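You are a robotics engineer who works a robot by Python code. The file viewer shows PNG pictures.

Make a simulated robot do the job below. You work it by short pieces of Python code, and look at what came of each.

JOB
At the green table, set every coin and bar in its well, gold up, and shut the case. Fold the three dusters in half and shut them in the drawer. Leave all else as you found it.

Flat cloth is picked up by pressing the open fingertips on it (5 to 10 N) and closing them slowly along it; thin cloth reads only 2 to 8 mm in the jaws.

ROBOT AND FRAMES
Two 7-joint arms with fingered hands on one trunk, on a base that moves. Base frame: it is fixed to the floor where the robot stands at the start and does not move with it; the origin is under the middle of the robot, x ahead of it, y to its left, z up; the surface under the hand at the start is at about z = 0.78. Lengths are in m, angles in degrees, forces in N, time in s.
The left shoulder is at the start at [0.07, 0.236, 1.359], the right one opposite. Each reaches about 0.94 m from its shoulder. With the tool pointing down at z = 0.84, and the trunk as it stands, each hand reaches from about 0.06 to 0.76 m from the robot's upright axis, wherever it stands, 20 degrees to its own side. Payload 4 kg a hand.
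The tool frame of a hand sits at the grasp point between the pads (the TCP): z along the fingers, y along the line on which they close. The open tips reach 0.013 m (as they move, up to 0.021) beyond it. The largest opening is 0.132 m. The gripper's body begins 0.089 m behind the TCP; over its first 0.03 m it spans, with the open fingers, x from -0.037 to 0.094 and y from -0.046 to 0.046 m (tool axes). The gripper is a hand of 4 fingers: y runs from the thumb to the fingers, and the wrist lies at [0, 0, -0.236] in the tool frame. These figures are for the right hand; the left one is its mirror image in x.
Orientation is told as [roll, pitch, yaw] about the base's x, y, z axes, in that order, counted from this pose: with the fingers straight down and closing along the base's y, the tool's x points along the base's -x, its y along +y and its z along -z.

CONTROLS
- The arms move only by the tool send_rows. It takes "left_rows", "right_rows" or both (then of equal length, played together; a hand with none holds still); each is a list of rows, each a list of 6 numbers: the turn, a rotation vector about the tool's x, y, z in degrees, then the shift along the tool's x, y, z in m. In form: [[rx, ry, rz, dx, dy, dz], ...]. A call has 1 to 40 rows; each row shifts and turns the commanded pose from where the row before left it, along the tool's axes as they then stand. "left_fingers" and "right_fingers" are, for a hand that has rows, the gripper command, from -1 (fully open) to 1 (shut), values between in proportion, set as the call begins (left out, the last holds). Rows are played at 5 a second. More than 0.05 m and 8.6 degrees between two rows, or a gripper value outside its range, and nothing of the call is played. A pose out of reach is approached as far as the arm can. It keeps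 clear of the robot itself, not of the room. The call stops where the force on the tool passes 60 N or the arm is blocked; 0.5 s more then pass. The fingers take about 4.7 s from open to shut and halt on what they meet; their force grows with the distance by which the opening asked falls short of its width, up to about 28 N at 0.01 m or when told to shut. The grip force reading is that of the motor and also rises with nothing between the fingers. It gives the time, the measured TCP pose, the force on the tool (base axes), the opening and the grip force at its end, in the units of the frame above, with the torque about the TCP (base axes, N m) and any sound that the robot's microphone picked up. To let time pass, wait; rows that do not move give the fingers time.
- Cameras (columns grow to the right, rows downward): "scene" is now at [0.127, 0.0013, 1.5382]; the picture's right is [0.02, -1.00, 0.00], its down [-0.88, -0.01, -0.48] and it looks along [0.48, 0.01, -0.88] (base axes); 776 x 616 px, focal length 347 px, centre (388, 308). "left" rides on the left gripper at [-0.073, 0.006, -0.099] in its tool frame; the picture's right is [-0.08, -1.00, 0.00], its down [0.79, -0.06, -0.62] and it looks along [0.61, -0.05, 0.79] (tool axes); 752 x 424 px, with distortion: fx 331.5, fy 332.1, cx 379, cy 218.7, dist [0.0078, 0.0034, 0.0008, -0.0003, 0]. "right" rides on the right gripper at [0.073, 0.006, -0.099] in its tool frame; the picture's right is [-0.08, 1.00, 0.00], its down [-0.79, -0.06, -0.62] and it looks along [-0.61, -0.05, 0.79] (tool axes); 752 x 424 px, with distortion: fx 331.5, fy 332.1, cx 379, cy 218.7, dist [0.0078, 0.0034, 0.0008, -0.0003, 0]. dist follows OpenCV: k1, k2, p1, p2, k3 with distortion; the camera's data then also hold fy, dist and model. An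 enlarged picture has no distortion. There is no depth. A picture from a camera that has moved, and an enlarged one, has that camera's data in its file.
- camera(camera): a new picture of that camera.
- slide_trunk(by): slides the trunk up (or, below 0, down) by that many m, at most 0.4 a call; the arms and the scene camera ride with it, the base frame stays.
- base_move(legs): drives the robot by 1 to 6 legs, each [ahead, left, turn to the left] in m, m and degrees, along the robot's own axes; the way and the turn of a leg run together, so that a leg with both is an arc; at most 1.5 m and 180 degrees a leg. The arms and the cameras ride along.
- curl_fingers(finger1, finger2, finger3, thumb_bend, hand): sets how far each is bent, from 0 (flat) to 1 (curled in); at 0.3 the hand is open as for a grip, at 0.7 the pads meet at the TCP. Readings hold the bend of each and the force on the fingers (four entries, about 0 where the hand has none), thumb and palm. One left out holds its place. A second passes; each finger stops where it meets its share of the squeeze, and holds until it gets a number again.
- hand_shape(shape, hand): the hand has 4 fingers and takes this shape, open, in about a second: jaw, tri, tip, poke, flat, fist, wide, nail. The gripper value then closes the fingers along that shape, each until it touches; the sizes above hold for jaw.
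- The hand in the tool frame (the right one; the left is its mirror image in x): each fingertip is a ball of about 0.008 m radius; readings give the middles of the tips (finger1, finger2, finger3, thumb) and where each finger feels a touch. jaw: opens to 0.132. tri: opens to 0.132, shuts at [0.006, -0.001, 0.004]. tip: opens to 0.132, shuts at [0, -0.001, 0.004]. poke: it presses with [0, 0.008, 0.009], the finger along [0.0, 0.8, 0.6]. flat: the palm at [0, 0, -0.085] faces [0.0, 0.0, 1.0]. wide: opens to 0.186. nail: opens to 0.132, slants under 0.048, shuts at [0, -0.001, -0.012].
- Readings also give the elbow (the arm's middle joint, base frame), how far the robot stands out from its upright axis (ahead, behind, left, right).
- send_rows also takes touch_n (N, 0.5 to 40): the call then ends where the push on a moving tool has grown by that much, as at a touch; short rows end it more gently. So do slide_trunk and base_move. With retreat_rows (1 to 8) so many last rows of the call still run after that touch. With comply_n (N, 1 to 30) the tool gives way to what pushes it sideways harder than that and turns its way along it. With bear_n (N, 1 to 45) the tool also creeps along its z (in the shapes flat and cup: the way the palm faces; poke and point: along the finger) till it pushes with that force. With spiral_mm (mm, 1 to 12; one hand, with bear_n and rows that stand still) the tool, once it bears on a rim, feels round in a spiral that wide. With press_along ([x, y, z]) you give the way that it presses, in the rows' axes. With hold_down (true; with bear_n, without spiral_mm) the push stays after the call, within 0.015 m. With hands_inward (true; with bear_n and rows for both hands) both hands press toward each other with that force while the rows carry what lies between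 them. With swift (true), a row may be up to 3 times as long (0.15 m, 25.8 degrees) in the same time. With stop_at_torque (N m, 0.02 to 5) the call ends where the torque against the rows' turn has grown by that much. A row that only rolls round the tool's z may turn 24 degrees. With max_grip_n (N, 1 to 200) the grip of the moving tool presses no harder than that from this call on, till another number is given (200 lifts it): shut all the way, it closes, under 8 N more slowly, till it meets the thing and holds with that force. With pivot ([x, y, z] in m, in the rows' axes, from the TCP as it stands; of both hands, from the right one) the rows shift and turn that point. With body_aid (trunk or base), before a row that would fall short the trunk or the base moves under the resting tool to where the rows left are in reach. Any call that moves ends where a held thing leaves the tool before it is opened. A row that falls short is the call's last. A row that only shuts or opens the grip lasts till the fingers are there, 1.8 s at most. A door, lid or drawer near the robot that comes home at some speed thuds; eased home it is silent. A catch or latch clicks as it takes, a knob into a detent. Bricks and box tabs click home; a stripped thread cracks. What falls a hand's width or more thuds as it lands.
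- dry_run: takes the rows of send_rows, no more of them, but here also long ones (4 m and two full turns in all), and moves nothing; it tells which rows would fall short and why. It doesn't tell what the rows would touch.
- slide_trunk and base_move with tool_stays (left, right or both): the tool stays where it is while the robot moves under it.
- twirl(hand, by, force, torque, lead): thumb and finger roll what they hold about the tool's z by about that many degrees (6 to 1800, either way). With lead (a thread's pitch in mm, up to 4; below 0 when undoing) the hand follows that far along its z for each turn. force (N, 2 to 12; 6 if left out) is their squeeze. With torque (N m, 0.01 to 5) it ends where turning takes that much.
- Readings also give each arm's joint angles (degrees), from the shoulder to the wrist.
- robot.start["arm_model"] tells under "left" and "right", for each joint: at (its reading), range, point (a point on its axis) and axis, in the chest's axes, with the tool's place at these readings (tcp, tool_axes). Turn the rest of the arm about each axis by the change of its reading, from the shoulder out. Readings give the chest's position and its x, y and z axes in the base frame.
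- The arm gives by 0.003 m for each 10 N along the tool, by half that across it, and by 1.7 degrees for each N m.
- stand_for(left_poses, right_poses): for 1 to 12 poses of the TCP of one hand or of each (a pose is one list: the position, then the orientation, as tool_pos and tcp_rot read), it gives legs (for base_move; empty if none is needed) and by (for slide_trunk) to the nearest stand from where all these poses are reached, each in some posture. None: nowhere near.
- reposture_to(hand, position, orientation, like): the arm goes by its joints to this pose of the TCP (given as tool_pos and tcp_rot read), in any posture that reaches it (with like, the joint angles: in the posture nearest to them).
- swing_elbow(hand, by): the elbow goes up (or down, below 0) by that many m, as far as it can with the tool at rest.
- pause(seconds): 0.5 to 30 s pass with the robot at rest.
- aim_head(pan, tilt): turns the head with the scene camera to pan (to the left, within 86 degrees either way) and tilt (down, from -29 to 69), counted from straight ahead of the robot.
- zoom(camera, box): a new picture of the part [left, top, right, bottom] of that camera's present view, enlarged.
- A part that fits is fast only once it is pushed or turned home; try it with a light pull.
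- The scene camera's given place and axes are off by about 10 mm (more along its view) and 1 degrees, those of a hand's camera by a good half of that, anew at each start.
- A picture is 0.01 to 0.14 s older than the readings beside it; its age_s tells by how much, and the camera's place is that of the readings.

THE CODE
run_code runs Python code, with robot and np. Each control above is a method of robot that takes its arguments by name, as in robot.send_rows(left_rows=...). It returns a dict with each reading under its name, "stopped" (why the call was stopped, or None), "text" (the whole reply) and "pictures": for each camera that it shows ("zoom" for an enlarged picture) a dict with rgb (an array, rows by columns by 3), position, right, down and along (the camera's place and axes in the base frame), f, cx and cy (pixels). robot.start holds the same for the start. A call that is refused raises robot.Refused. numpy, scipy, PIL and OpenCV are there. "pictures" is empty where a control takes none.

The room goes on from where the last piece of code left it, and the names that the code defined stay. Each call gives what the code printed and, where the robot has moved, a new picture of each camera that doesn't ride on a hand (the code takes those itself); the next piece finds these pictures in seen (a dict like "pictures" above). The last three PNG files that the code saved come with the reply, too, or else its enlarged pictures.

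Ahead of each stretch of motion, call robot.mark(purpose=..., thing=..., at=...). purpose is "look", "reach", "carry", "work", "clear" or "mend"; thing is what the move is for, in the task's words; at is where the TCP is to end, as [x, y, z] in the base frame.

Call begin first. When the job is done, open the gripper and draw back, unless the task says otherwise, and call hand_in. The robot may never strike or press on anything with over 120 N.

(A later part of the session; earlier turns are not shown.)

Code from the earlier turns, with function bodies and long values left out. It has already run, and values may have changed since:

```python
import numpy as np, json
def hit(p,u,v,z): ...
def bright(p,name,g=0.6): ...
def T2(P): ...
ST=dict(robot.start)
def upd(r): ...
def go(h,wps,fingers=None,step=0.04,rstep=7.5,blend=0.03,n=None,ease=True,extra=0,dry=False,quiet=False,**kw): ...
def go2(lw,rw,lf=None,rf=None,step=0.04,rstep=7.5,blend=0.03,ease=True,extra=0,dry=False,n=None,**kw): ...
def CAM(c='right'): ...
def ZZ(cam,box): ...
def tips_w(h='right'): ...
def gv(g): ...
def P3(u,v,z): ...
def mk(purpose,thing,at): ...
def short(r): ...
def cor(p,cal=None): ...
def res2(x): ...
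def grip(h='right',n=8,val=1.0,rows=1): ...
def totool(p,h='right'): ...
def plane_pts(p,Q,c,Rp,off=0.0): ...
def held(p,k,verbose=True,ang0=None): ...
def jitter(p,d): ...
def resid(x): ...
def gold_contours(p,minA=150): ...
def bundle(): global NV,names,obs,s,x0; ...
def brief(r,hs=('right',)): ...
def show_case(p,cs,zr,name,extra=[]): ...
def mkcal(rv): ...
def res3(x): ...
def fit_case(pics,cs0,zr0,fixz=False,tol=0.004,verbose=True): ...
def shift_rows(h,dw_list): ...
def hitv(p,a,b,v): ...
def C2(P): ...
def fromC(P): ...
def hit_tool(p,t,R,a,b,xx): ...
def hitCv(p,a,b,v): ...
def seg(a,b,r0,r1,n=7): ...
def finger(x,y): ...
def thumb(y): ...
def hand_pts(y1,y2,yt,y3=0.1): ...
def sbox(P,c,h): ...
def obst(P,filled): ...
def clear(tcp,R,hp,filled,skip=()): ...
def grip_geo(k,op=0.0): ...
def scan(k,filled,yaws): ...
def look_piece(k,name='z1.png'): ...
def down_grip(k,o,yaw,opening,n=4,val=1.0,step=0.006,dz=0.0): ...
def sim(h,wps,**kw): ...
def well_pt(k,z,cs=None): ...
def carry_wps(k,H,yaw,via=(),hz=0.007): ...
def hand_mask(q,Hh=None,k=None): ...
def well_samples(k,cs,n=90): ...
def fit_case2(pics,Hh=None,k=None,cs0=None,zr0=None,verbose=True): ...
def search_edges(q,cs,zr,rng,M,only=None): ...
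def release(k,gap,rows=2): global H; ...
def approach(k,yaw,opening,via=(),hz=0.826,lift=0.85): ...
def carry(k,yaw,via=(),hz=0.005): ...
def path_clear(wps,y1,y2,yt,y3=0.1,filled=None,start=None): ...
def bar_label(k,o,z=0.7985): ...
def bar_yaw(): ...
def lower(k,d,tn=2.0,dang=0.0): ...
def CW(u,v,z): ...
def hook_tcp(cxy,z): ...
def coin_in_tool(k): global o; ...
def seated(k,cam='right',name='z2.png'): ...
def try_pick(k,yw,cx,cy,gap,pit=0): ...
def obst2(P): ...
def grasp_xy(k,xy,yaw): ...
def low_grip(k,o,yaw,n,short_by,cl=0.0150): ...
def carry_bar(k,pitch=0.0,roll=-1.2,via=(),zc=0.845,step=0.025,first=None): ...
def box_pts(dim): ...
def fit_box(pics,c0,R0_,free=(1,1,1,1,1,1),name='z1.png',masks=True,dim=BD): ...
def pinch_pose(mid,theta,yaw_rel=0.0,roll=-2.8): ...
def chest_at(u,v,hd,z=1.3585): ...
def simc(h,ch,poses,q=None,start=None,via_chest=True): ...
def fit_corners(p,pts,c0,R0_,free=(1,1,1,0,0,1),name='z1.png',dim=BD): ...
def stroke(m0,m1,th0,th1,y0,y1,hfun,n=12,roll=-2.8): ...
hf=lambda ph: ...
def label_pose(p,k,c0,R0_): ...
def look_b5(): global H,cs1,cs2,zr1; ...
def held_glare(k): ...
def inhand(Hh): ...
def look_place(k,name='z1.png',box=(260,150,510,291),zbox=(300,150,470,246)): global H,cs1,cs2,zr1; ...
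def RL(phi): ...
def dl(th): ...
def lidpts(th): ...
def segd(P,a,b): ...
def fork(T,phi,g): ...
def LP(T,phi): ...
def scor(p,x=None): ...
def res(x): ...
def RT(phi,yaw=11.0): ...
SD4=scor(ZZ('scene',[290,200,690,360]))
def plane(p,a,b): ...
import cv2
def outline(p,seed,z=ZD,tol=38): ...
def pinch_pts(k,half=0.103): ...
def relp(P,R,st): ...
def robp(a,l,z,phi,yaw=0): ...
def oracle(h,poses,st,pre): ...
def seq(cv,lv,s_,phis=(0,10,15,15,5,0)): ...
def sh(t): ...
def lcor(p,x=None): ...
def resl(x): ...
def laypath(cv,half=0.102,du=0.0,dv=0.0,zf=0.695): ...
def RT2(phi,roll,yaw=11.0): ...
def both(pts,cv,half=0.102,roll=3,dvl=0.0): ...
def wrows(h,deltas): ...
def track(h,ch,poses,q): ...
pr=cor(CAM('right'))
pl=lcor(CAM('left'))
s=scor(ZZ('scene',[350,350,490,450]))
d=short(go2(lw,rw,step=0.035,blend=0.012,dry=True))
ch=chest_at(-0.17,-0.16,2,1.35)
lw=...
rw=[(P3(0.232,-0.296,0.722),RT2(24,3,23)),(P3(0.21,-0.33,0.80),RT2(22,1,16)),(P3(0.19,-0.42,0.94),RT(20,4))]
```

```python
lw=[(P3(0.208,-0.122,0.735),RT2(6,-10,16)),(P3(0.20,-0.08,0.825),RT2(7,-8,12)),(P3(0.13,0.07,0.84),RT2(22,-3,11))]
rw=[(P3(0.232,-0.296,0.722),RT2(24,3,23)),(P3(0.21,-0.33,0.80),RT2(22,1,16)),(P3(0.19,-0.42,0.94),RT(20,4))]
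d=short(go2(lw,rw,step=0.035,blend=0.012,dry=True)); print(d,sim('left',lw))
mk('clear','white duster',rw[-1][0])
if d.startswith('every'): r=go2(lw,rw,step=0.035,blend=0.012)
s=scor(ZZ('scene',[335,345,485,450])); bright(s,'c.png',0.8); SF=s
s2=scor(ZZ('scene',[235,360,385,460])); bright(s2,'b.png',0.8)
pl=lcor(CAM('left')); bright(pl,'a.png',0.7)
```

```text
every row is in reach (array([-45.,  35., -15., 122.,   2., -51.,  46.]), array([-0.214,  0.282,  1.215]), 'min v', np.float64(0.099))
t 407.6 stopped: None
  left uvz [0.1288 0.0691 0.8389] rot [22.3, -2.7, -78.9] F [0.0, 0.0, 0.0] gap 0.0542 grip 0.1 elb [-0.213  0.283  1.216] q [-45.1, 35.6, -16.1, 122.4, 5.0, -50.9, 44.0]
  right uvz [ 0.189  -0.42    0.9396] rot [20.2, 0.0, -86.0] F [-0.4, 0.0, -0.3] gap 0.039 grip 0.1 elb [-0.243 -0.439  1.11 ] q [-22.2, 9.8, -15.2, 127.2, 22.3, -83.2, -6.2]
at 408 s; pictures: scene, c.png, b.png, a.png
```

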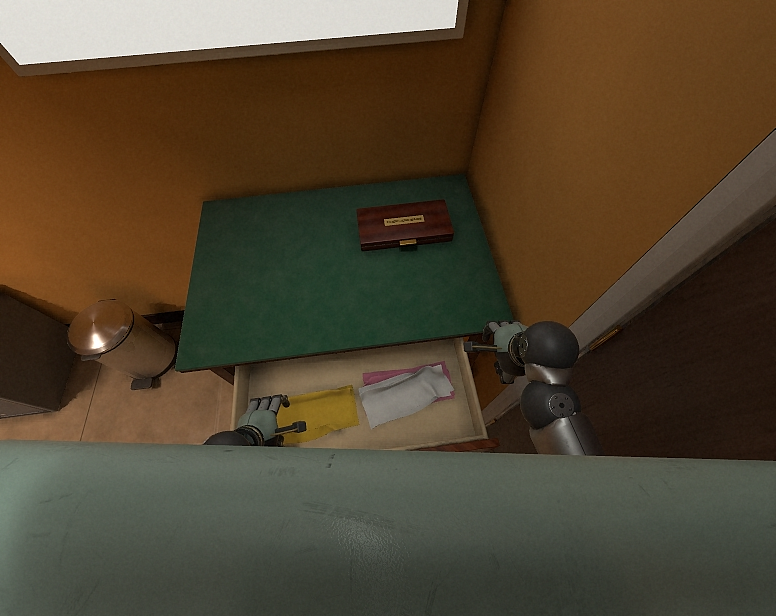

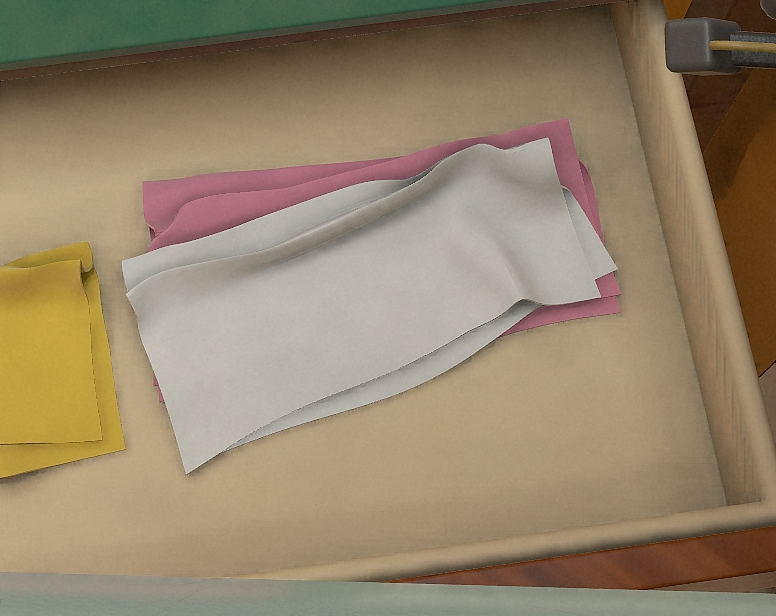

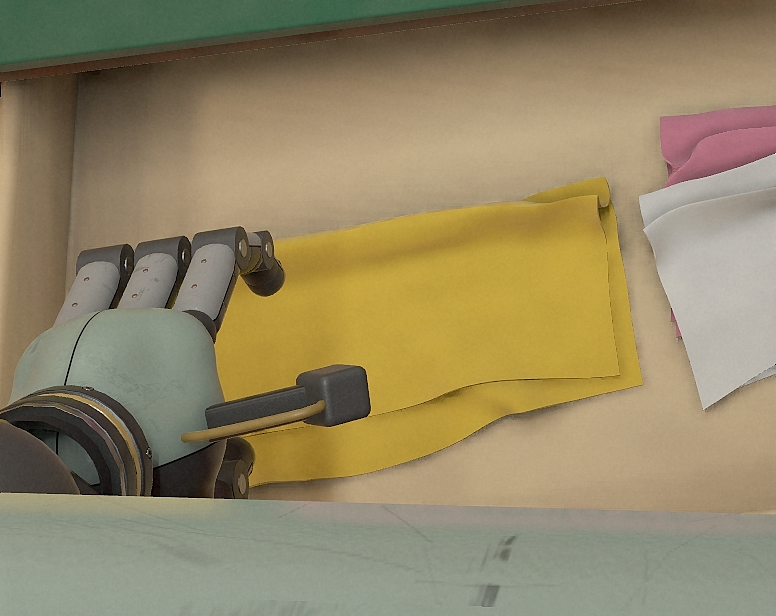

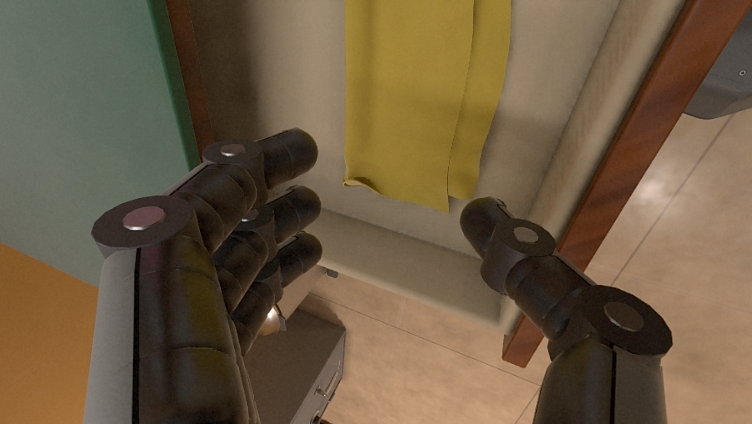

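```python
def poly(p,pts,z): return np.array([T2(hit(p,a,b,z))[:2] for a,b in pts])
def area(o): return 0.5*abs(np.sum(o[:,0]*np.roll(o[:,1],1)-o[:,1]*np.roll(o[:,0],1)))
W=poly(SF,[(122,262),(200,238),(300,205),(370,181),(415,178),(450,157),(480,144),(510,149),(549,138),(561,186),(575,196),(618,269),(598,279),(600,297),(545,304),(490,343),(400,394),(300,424),(225,451),(187,474),(160,385),(128,296)],0.678)
Pk=poly(SF,[(143,182),(400,157),(569,120),(595,190),(620,313),(400,350),(160,402),(147,230)],0.674)
for nm,o in (('white',W),('pink',Pk)):
    rc=cv2.minAreaRect((o*1000).astype(np.float32)); print(nm,'area ratio',round(area(o)/0.0632,3),'rect',np.round(rc[1],1),'u',np.round([o[:,0].min(),o[:,0].max()],3),'v',np.round([o[:,1].min(),o[:,1].max()],3))
d=lambda p,a,b,z: np.round(np.linalg.norm(hit(p,*a,z)-hit(p,*b,z)),4)
print('white R',d(SF,(600,297),(618,269),0.676),'white L',d(SF,(187,474),(222,452),0.672))
print('white widths L/mid/R',d(SF,(122,262),(187,474),0.676),d(SF,(330,195),(400,394),0.678),d(SF,(549,138),(600,297),0.68))
print('pink R',d(SF,(620,313),(620,296),0.672))
print('yellow R',d(s2,(620,376),(642,385),0.671),'L',d(pl,(448,212),(472,197),0.666),'mid',d(s2,(340,418),(350,476),0.671),'widths',d(s2,(607,178),(642,385),0.672),d(pl,(345,185),(472,197),0.667))
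```

```text
white area ratio 0.395 rect [114.2 248.5] u [0.111 0.262] v [-0.367 -0.107]
pink area ratio 0.415 rect [117.7 246.8] u [0.149 0.271] v [-0.365 -0.12 ]
white R 0.0183 white L 0.0206
white widths L/mid/R 0.1145 0.1107 0.0896
pink R 0.009
yellow R 0.0123 L 0.028 mid 0.0289 widths 0.1098 0.1281
at 408 s; pictures: none, as the robot has not moved
```

```python
lw=[(P3(0.04,0.085,0.83),RT2(42,-3,11)),(P3(-0.025,0.085,0.803),RT2(54,-2,11)),(P3(-0.03,0.075,0.755),RT2(62,0,11))]
rw=[(P3(0.18,-0.415,0.95),RT(20,4))]
d=short(go2(lw,rw,step=0.03,blend=0.015,dry=True)); print(d)
for i in range(1,4): print(sim('left',lw[:i])[:2])
q=sim('left',lw)[0]
simc('left',ch,[(P3(-0.03,0.075,0.665),RT(62)),(P3(0.15,0.075,0.663),RT(65)),(P3(0.32,0.075,0.662),RT(68))],q=q,start=(P3(-0.03,0.075,0.665),RT(62)),via_chest=False)
if d.startswith('every') and abs(q[4])<80:
    mk('reach','drawer',P3(-0.03,0.075,0.665))
    r=go2(lw,rw,rf=-1.0,step=0.03,blend=0.015)
    if r['stopped'] is None:
        r=robot.slide_trunk(by=-0.09); upd(r); brief(r,('left','right'))
    pl=lcor(CAM('left')); bright(pl,'a.png',0.6); print(np.round([T2(t) for t in tips_w('left')],4))
```

```text
every row is in reach
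(array([-60.,  30., -26., 112.,  35., -11.,  27.]), array([-0.287,  0.263,  1.26 ]))
(array([-59.,  21., -29.,  93.,  43.,  17.,  29.]), array([-0.315,  0.212,  1.247]))
(array([-49.,  10., -27.,  69.,  47.,  34.,  34.]), array([-0.298,  0.146,  1.194]))
   q [-49.  10. -27.  69.  47.  35.  34.] elb [-0.296  0.145  1.104] minv 0.145 j6min 35.0 j2min 10.0 err 0.0
   q [-35.  15. -27.  75.  39.  19.  30.] elb [-0.222  0.165  1.057] minv 0.147 j6min 19.0 j2min 10.0 err 0.0
   q [-16.  15. -24.  64.  32.  14.  31.] elb [-0.116  0.147  1.017] minv 0.147 j6min 14.0 j2min 15.0 err 0.0
t 410.5 stopped: None
  left uvz [-0.03    0.0752  0.7553] rot [61.8, -0.3, -79.2] F [-0.2, -0.2, 0.6] gap 0.0545 grip 0.0 elb [-0.297  0.145  1.196] q [-49.8, 10.0, -26.6, 69.4, 45.4, 34.8, 33.2]
  right uvz [ 0.1799 -0.4155  0.9503] rot [19.8, 0.0, -85.9] F [-0.3, 0.0, 0.0] gap 0.1315 grip 0.1 elb [-0.245 -0.458  1.114] q [-22.1, 13.3, -18.0, 129.5, 23.3, -85.3, -2.9]
t 412.2 stopped: None
  left uvz [-0.0302  0.0746  0.6665] rot [61.8, -0.3, -79.2] F [0.3, -0.2, 0.2] gap 0.0545 grip 0.0 elb [-0.296  0.146  1.106] q [-49.8, 10.3, -27.3, 69.6, 46.2, 34.4, 33.6]
  right uvz [ 0.1797 -0.4154  0.8604] rot [19.8, 0.1, -85.9] F [-0.3, 0.1, -0.3] gap 0.1315 grip 0.0 elb [-0.246 -0.457  1.024] q [-22.3, 13.1, -17.7, 129.6, 22.8, -85.3, -2.8]
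[[-0.0087  0.0511  0.696 ]
 [-0.0087  0.0754  0.6942]
 [-0.0087  0.0976  0.6944]
 [-0.0443  0.0745  0.6317]]
at 412 s; pictures: scene, a.png
```

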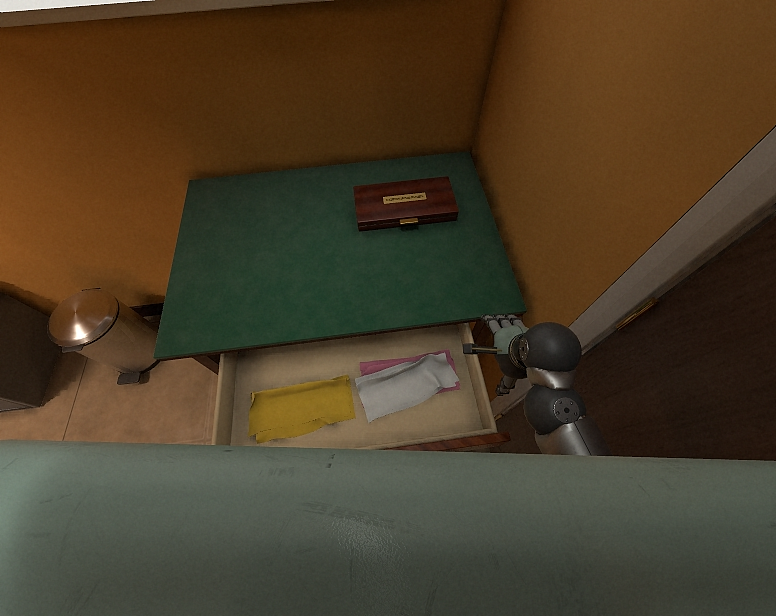

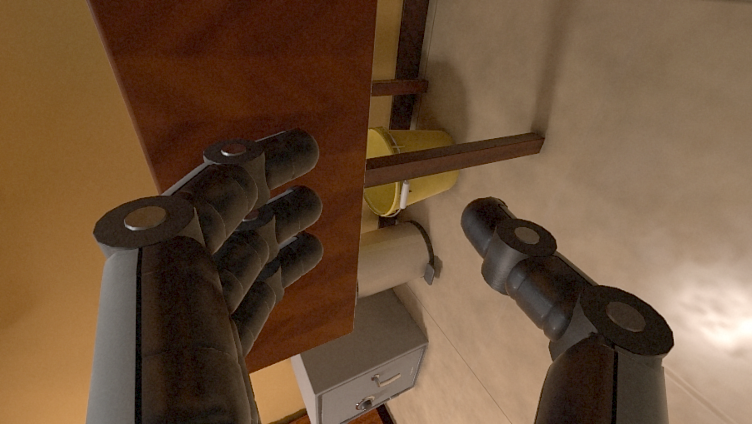

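```python
mk('work','drawer',P3(0.318,0.075,0.662))
w=[(P3(0.15,0.075,0.664),RT(65)),(P3(0.296,0.075,0.662),RT(68))]
d=short(go('left',w,step=0.018,dry=True)); print(d)
r=go('left',w,step=0.018); print(r.get('heard'),ST['left_finger forces'])
if r['stopped'] is None:
    r=go('left',[(P3(0.334,0.075,0.662),RT(68))],n=10,ease=False,touch_n=9); print(r.get('heard'),ST['left_finger forces'],ST.get('left_touch'))
print(np.round([T2(t) for t in tips_w('left')],4))
pl=lcor(CAM('left')); bright(pl,'a.png',0.55)
s=scor(ZZ('scene',[260,300,460,400])); bright(s,'b.png',0.6)
```

```text
every row is in reach
t 416.6 stopped: None
  left uvz [0.2941 0.0762 0.6624] rot [68.4, 0.2, -78.7] F [-4.8, -0.9, 2.3] gap 0.055 grip 0.1 elb [-0.136  0.148  1.02 ] q [-19.5, 14.3, -23.5, 66.5, 32.5, 15.6, 29.5]
None [4.1, 0.1, 0.8, 0.0, 0.0, 0.0]
t 419.3 stopped: stopped in row 10 (left hand): the force on the tool changed by as much as was asked; the commanded pose now lies on the row's line, as far along as the tool got
  left uvz [0.3238 0.0756 0.6616] rot [68.2, 0.2, -79.1] F [-4.5, -1.2, 1.6] gap 0.055 grip 0.0 elb [-0.115  0.145  1.016] q [-15.9, 14.3, -23.0, 64.3, 30.3, 14.5, 29.3]
  !! heard: thud
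  !! stopped in row 10 (left hand): the force on the tool changed by as much as was asked; the commanded pose now lies on the row's line, as far along as the tool got
thud [1.7, 0.5, 2.8, 0.0, 0.0, 0.1] [[-0.0218, 0.0354, 0.0153], [0.0034, 0.0365, 0.0146], [0.0236, 0.0368, 0.015], None]
[[0.3427 0.0522 0.6928]
 [0.3419 0.0757 0.6934]
 [0.3417 0.0981 0.6935]
 [0.3136 0.0758 0.6255]]
at 419 s; pictures: scene, a.png, b.png
```

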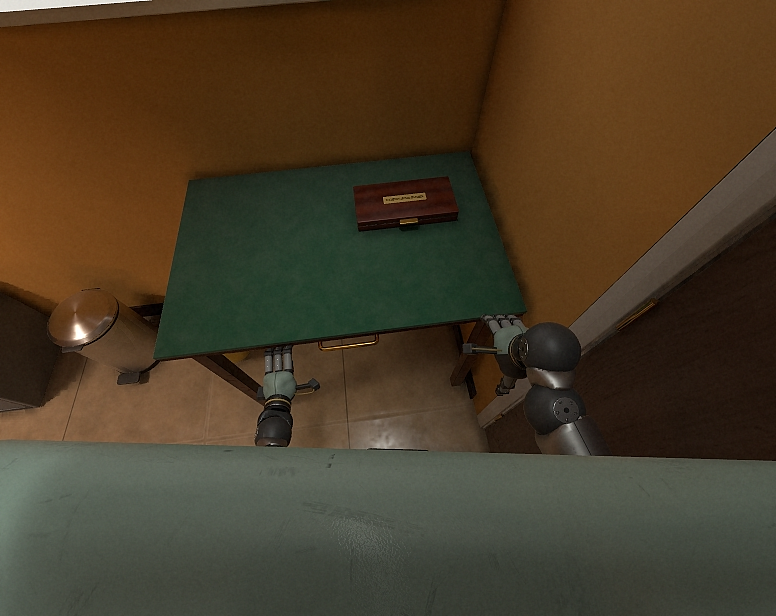

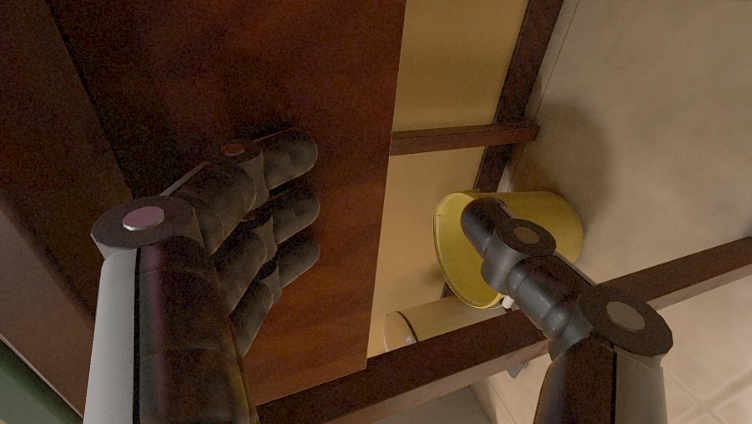

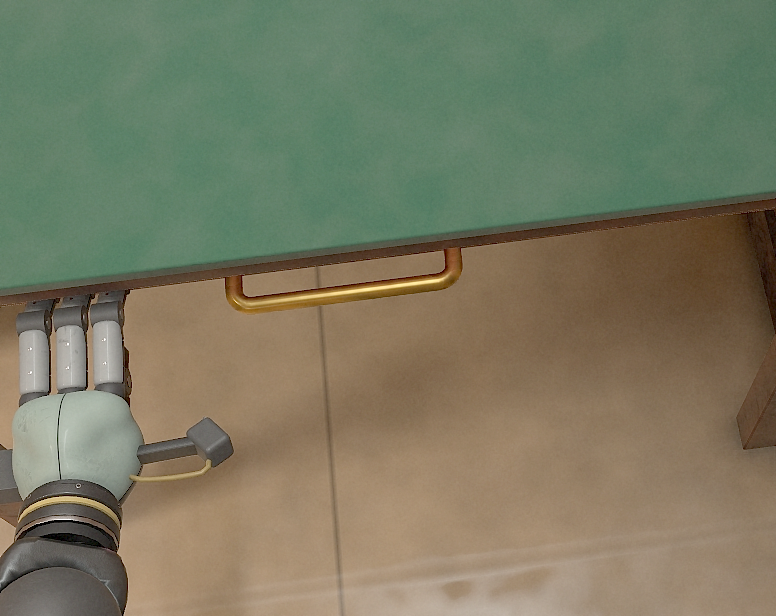

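```python
mk('clear','drawer',P3(0.14,0.085,0.74))
w=[(P3(0.235,0.075,0.665),RT(66)),(P3(0.14,0.085,0.74),RT(55))]
print(short(go('left',w,dry=True)))
r=go('left',w,fingers=-1.0,step=0.025,extra=3); brief(r,('right',))
s=scor(ZZ('scene',[260,300,460,400])); 
print('bar now',[np.round(T2(hit(s,a,b,0.686)),4) for a,b in [(265,303),(430,285)]],'bar at first',[np.round(T2(hit(SD4,a,b,0.686)),4) for a,b in [(320,427),(405,429)]])
f=ZZ('scene',[140,130,560,400]); bright(f,'a.png',0.7)
c_=scor(ZZ('scene',[340,160,480,245])); bright(c_,'b.png',0.6)
```

```text
every row is in reach
t 422.4 stopped: None
  left uvz [0.1419 0.0858 0.7414] rot [54.5, -0.2, -79.1] F [0.0, -0.2, 0.6] gap 0.1318 grip 0.0 elb [-0.258  0.232  1.118] q [-48.6, 25.6, -23.8, 105.2, 35.4, -4.0, 23.7]
t 422.4 stopped: None
  right uvz [ 0.1806 -0.4152  0.8598] rot [19.8, 0.0, -85.9] F [-0.2, 0.1, 0.0] gap 0.1315 grip 0.1 elb [-0.246 -0.458  1.024] q [-22.2, 13.2, -17.8, 129.4, 22.8, -85.2, -2.7]
bar now [array([ 0.3111, -0.0439,  0.686 ]), array([ 0.3091, -0.1558,  0.686 ])] bar at first [array([ 0.3106, -0.0422,  0.686 ]), array([ 0.3103, -0.1549,  0.686 ])]
at 422 s; pictures: scene, a.png, b.png
```

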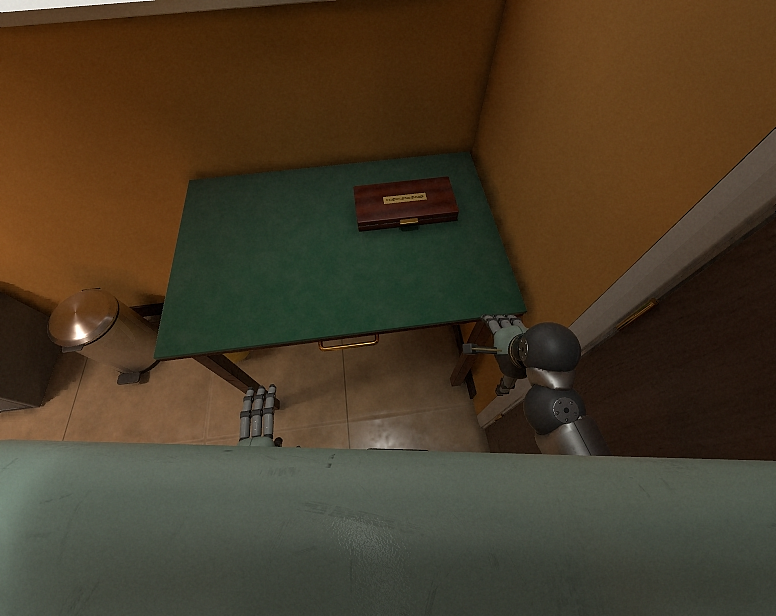

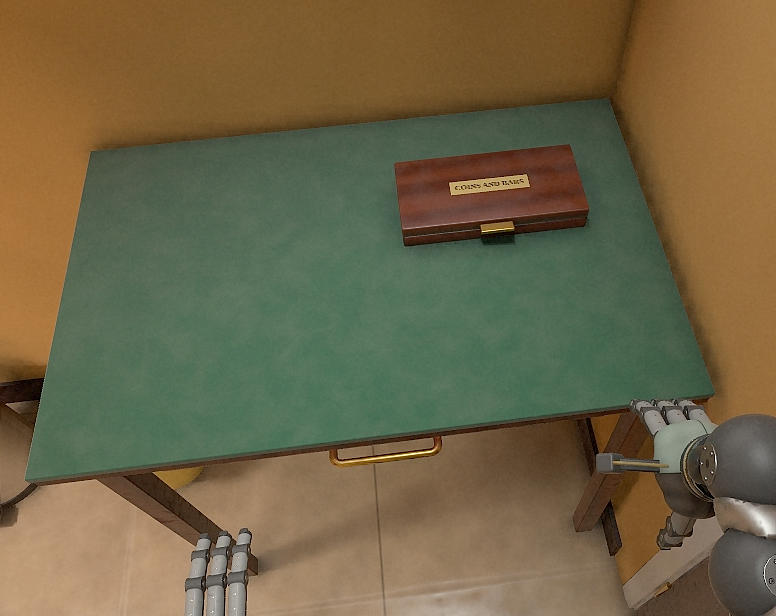

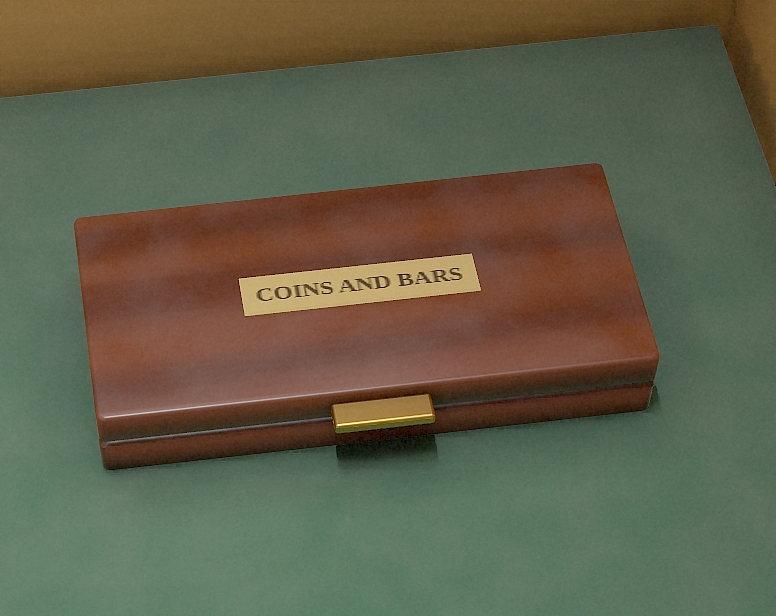

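Request:
hand_in()

```text
Handed in.
```

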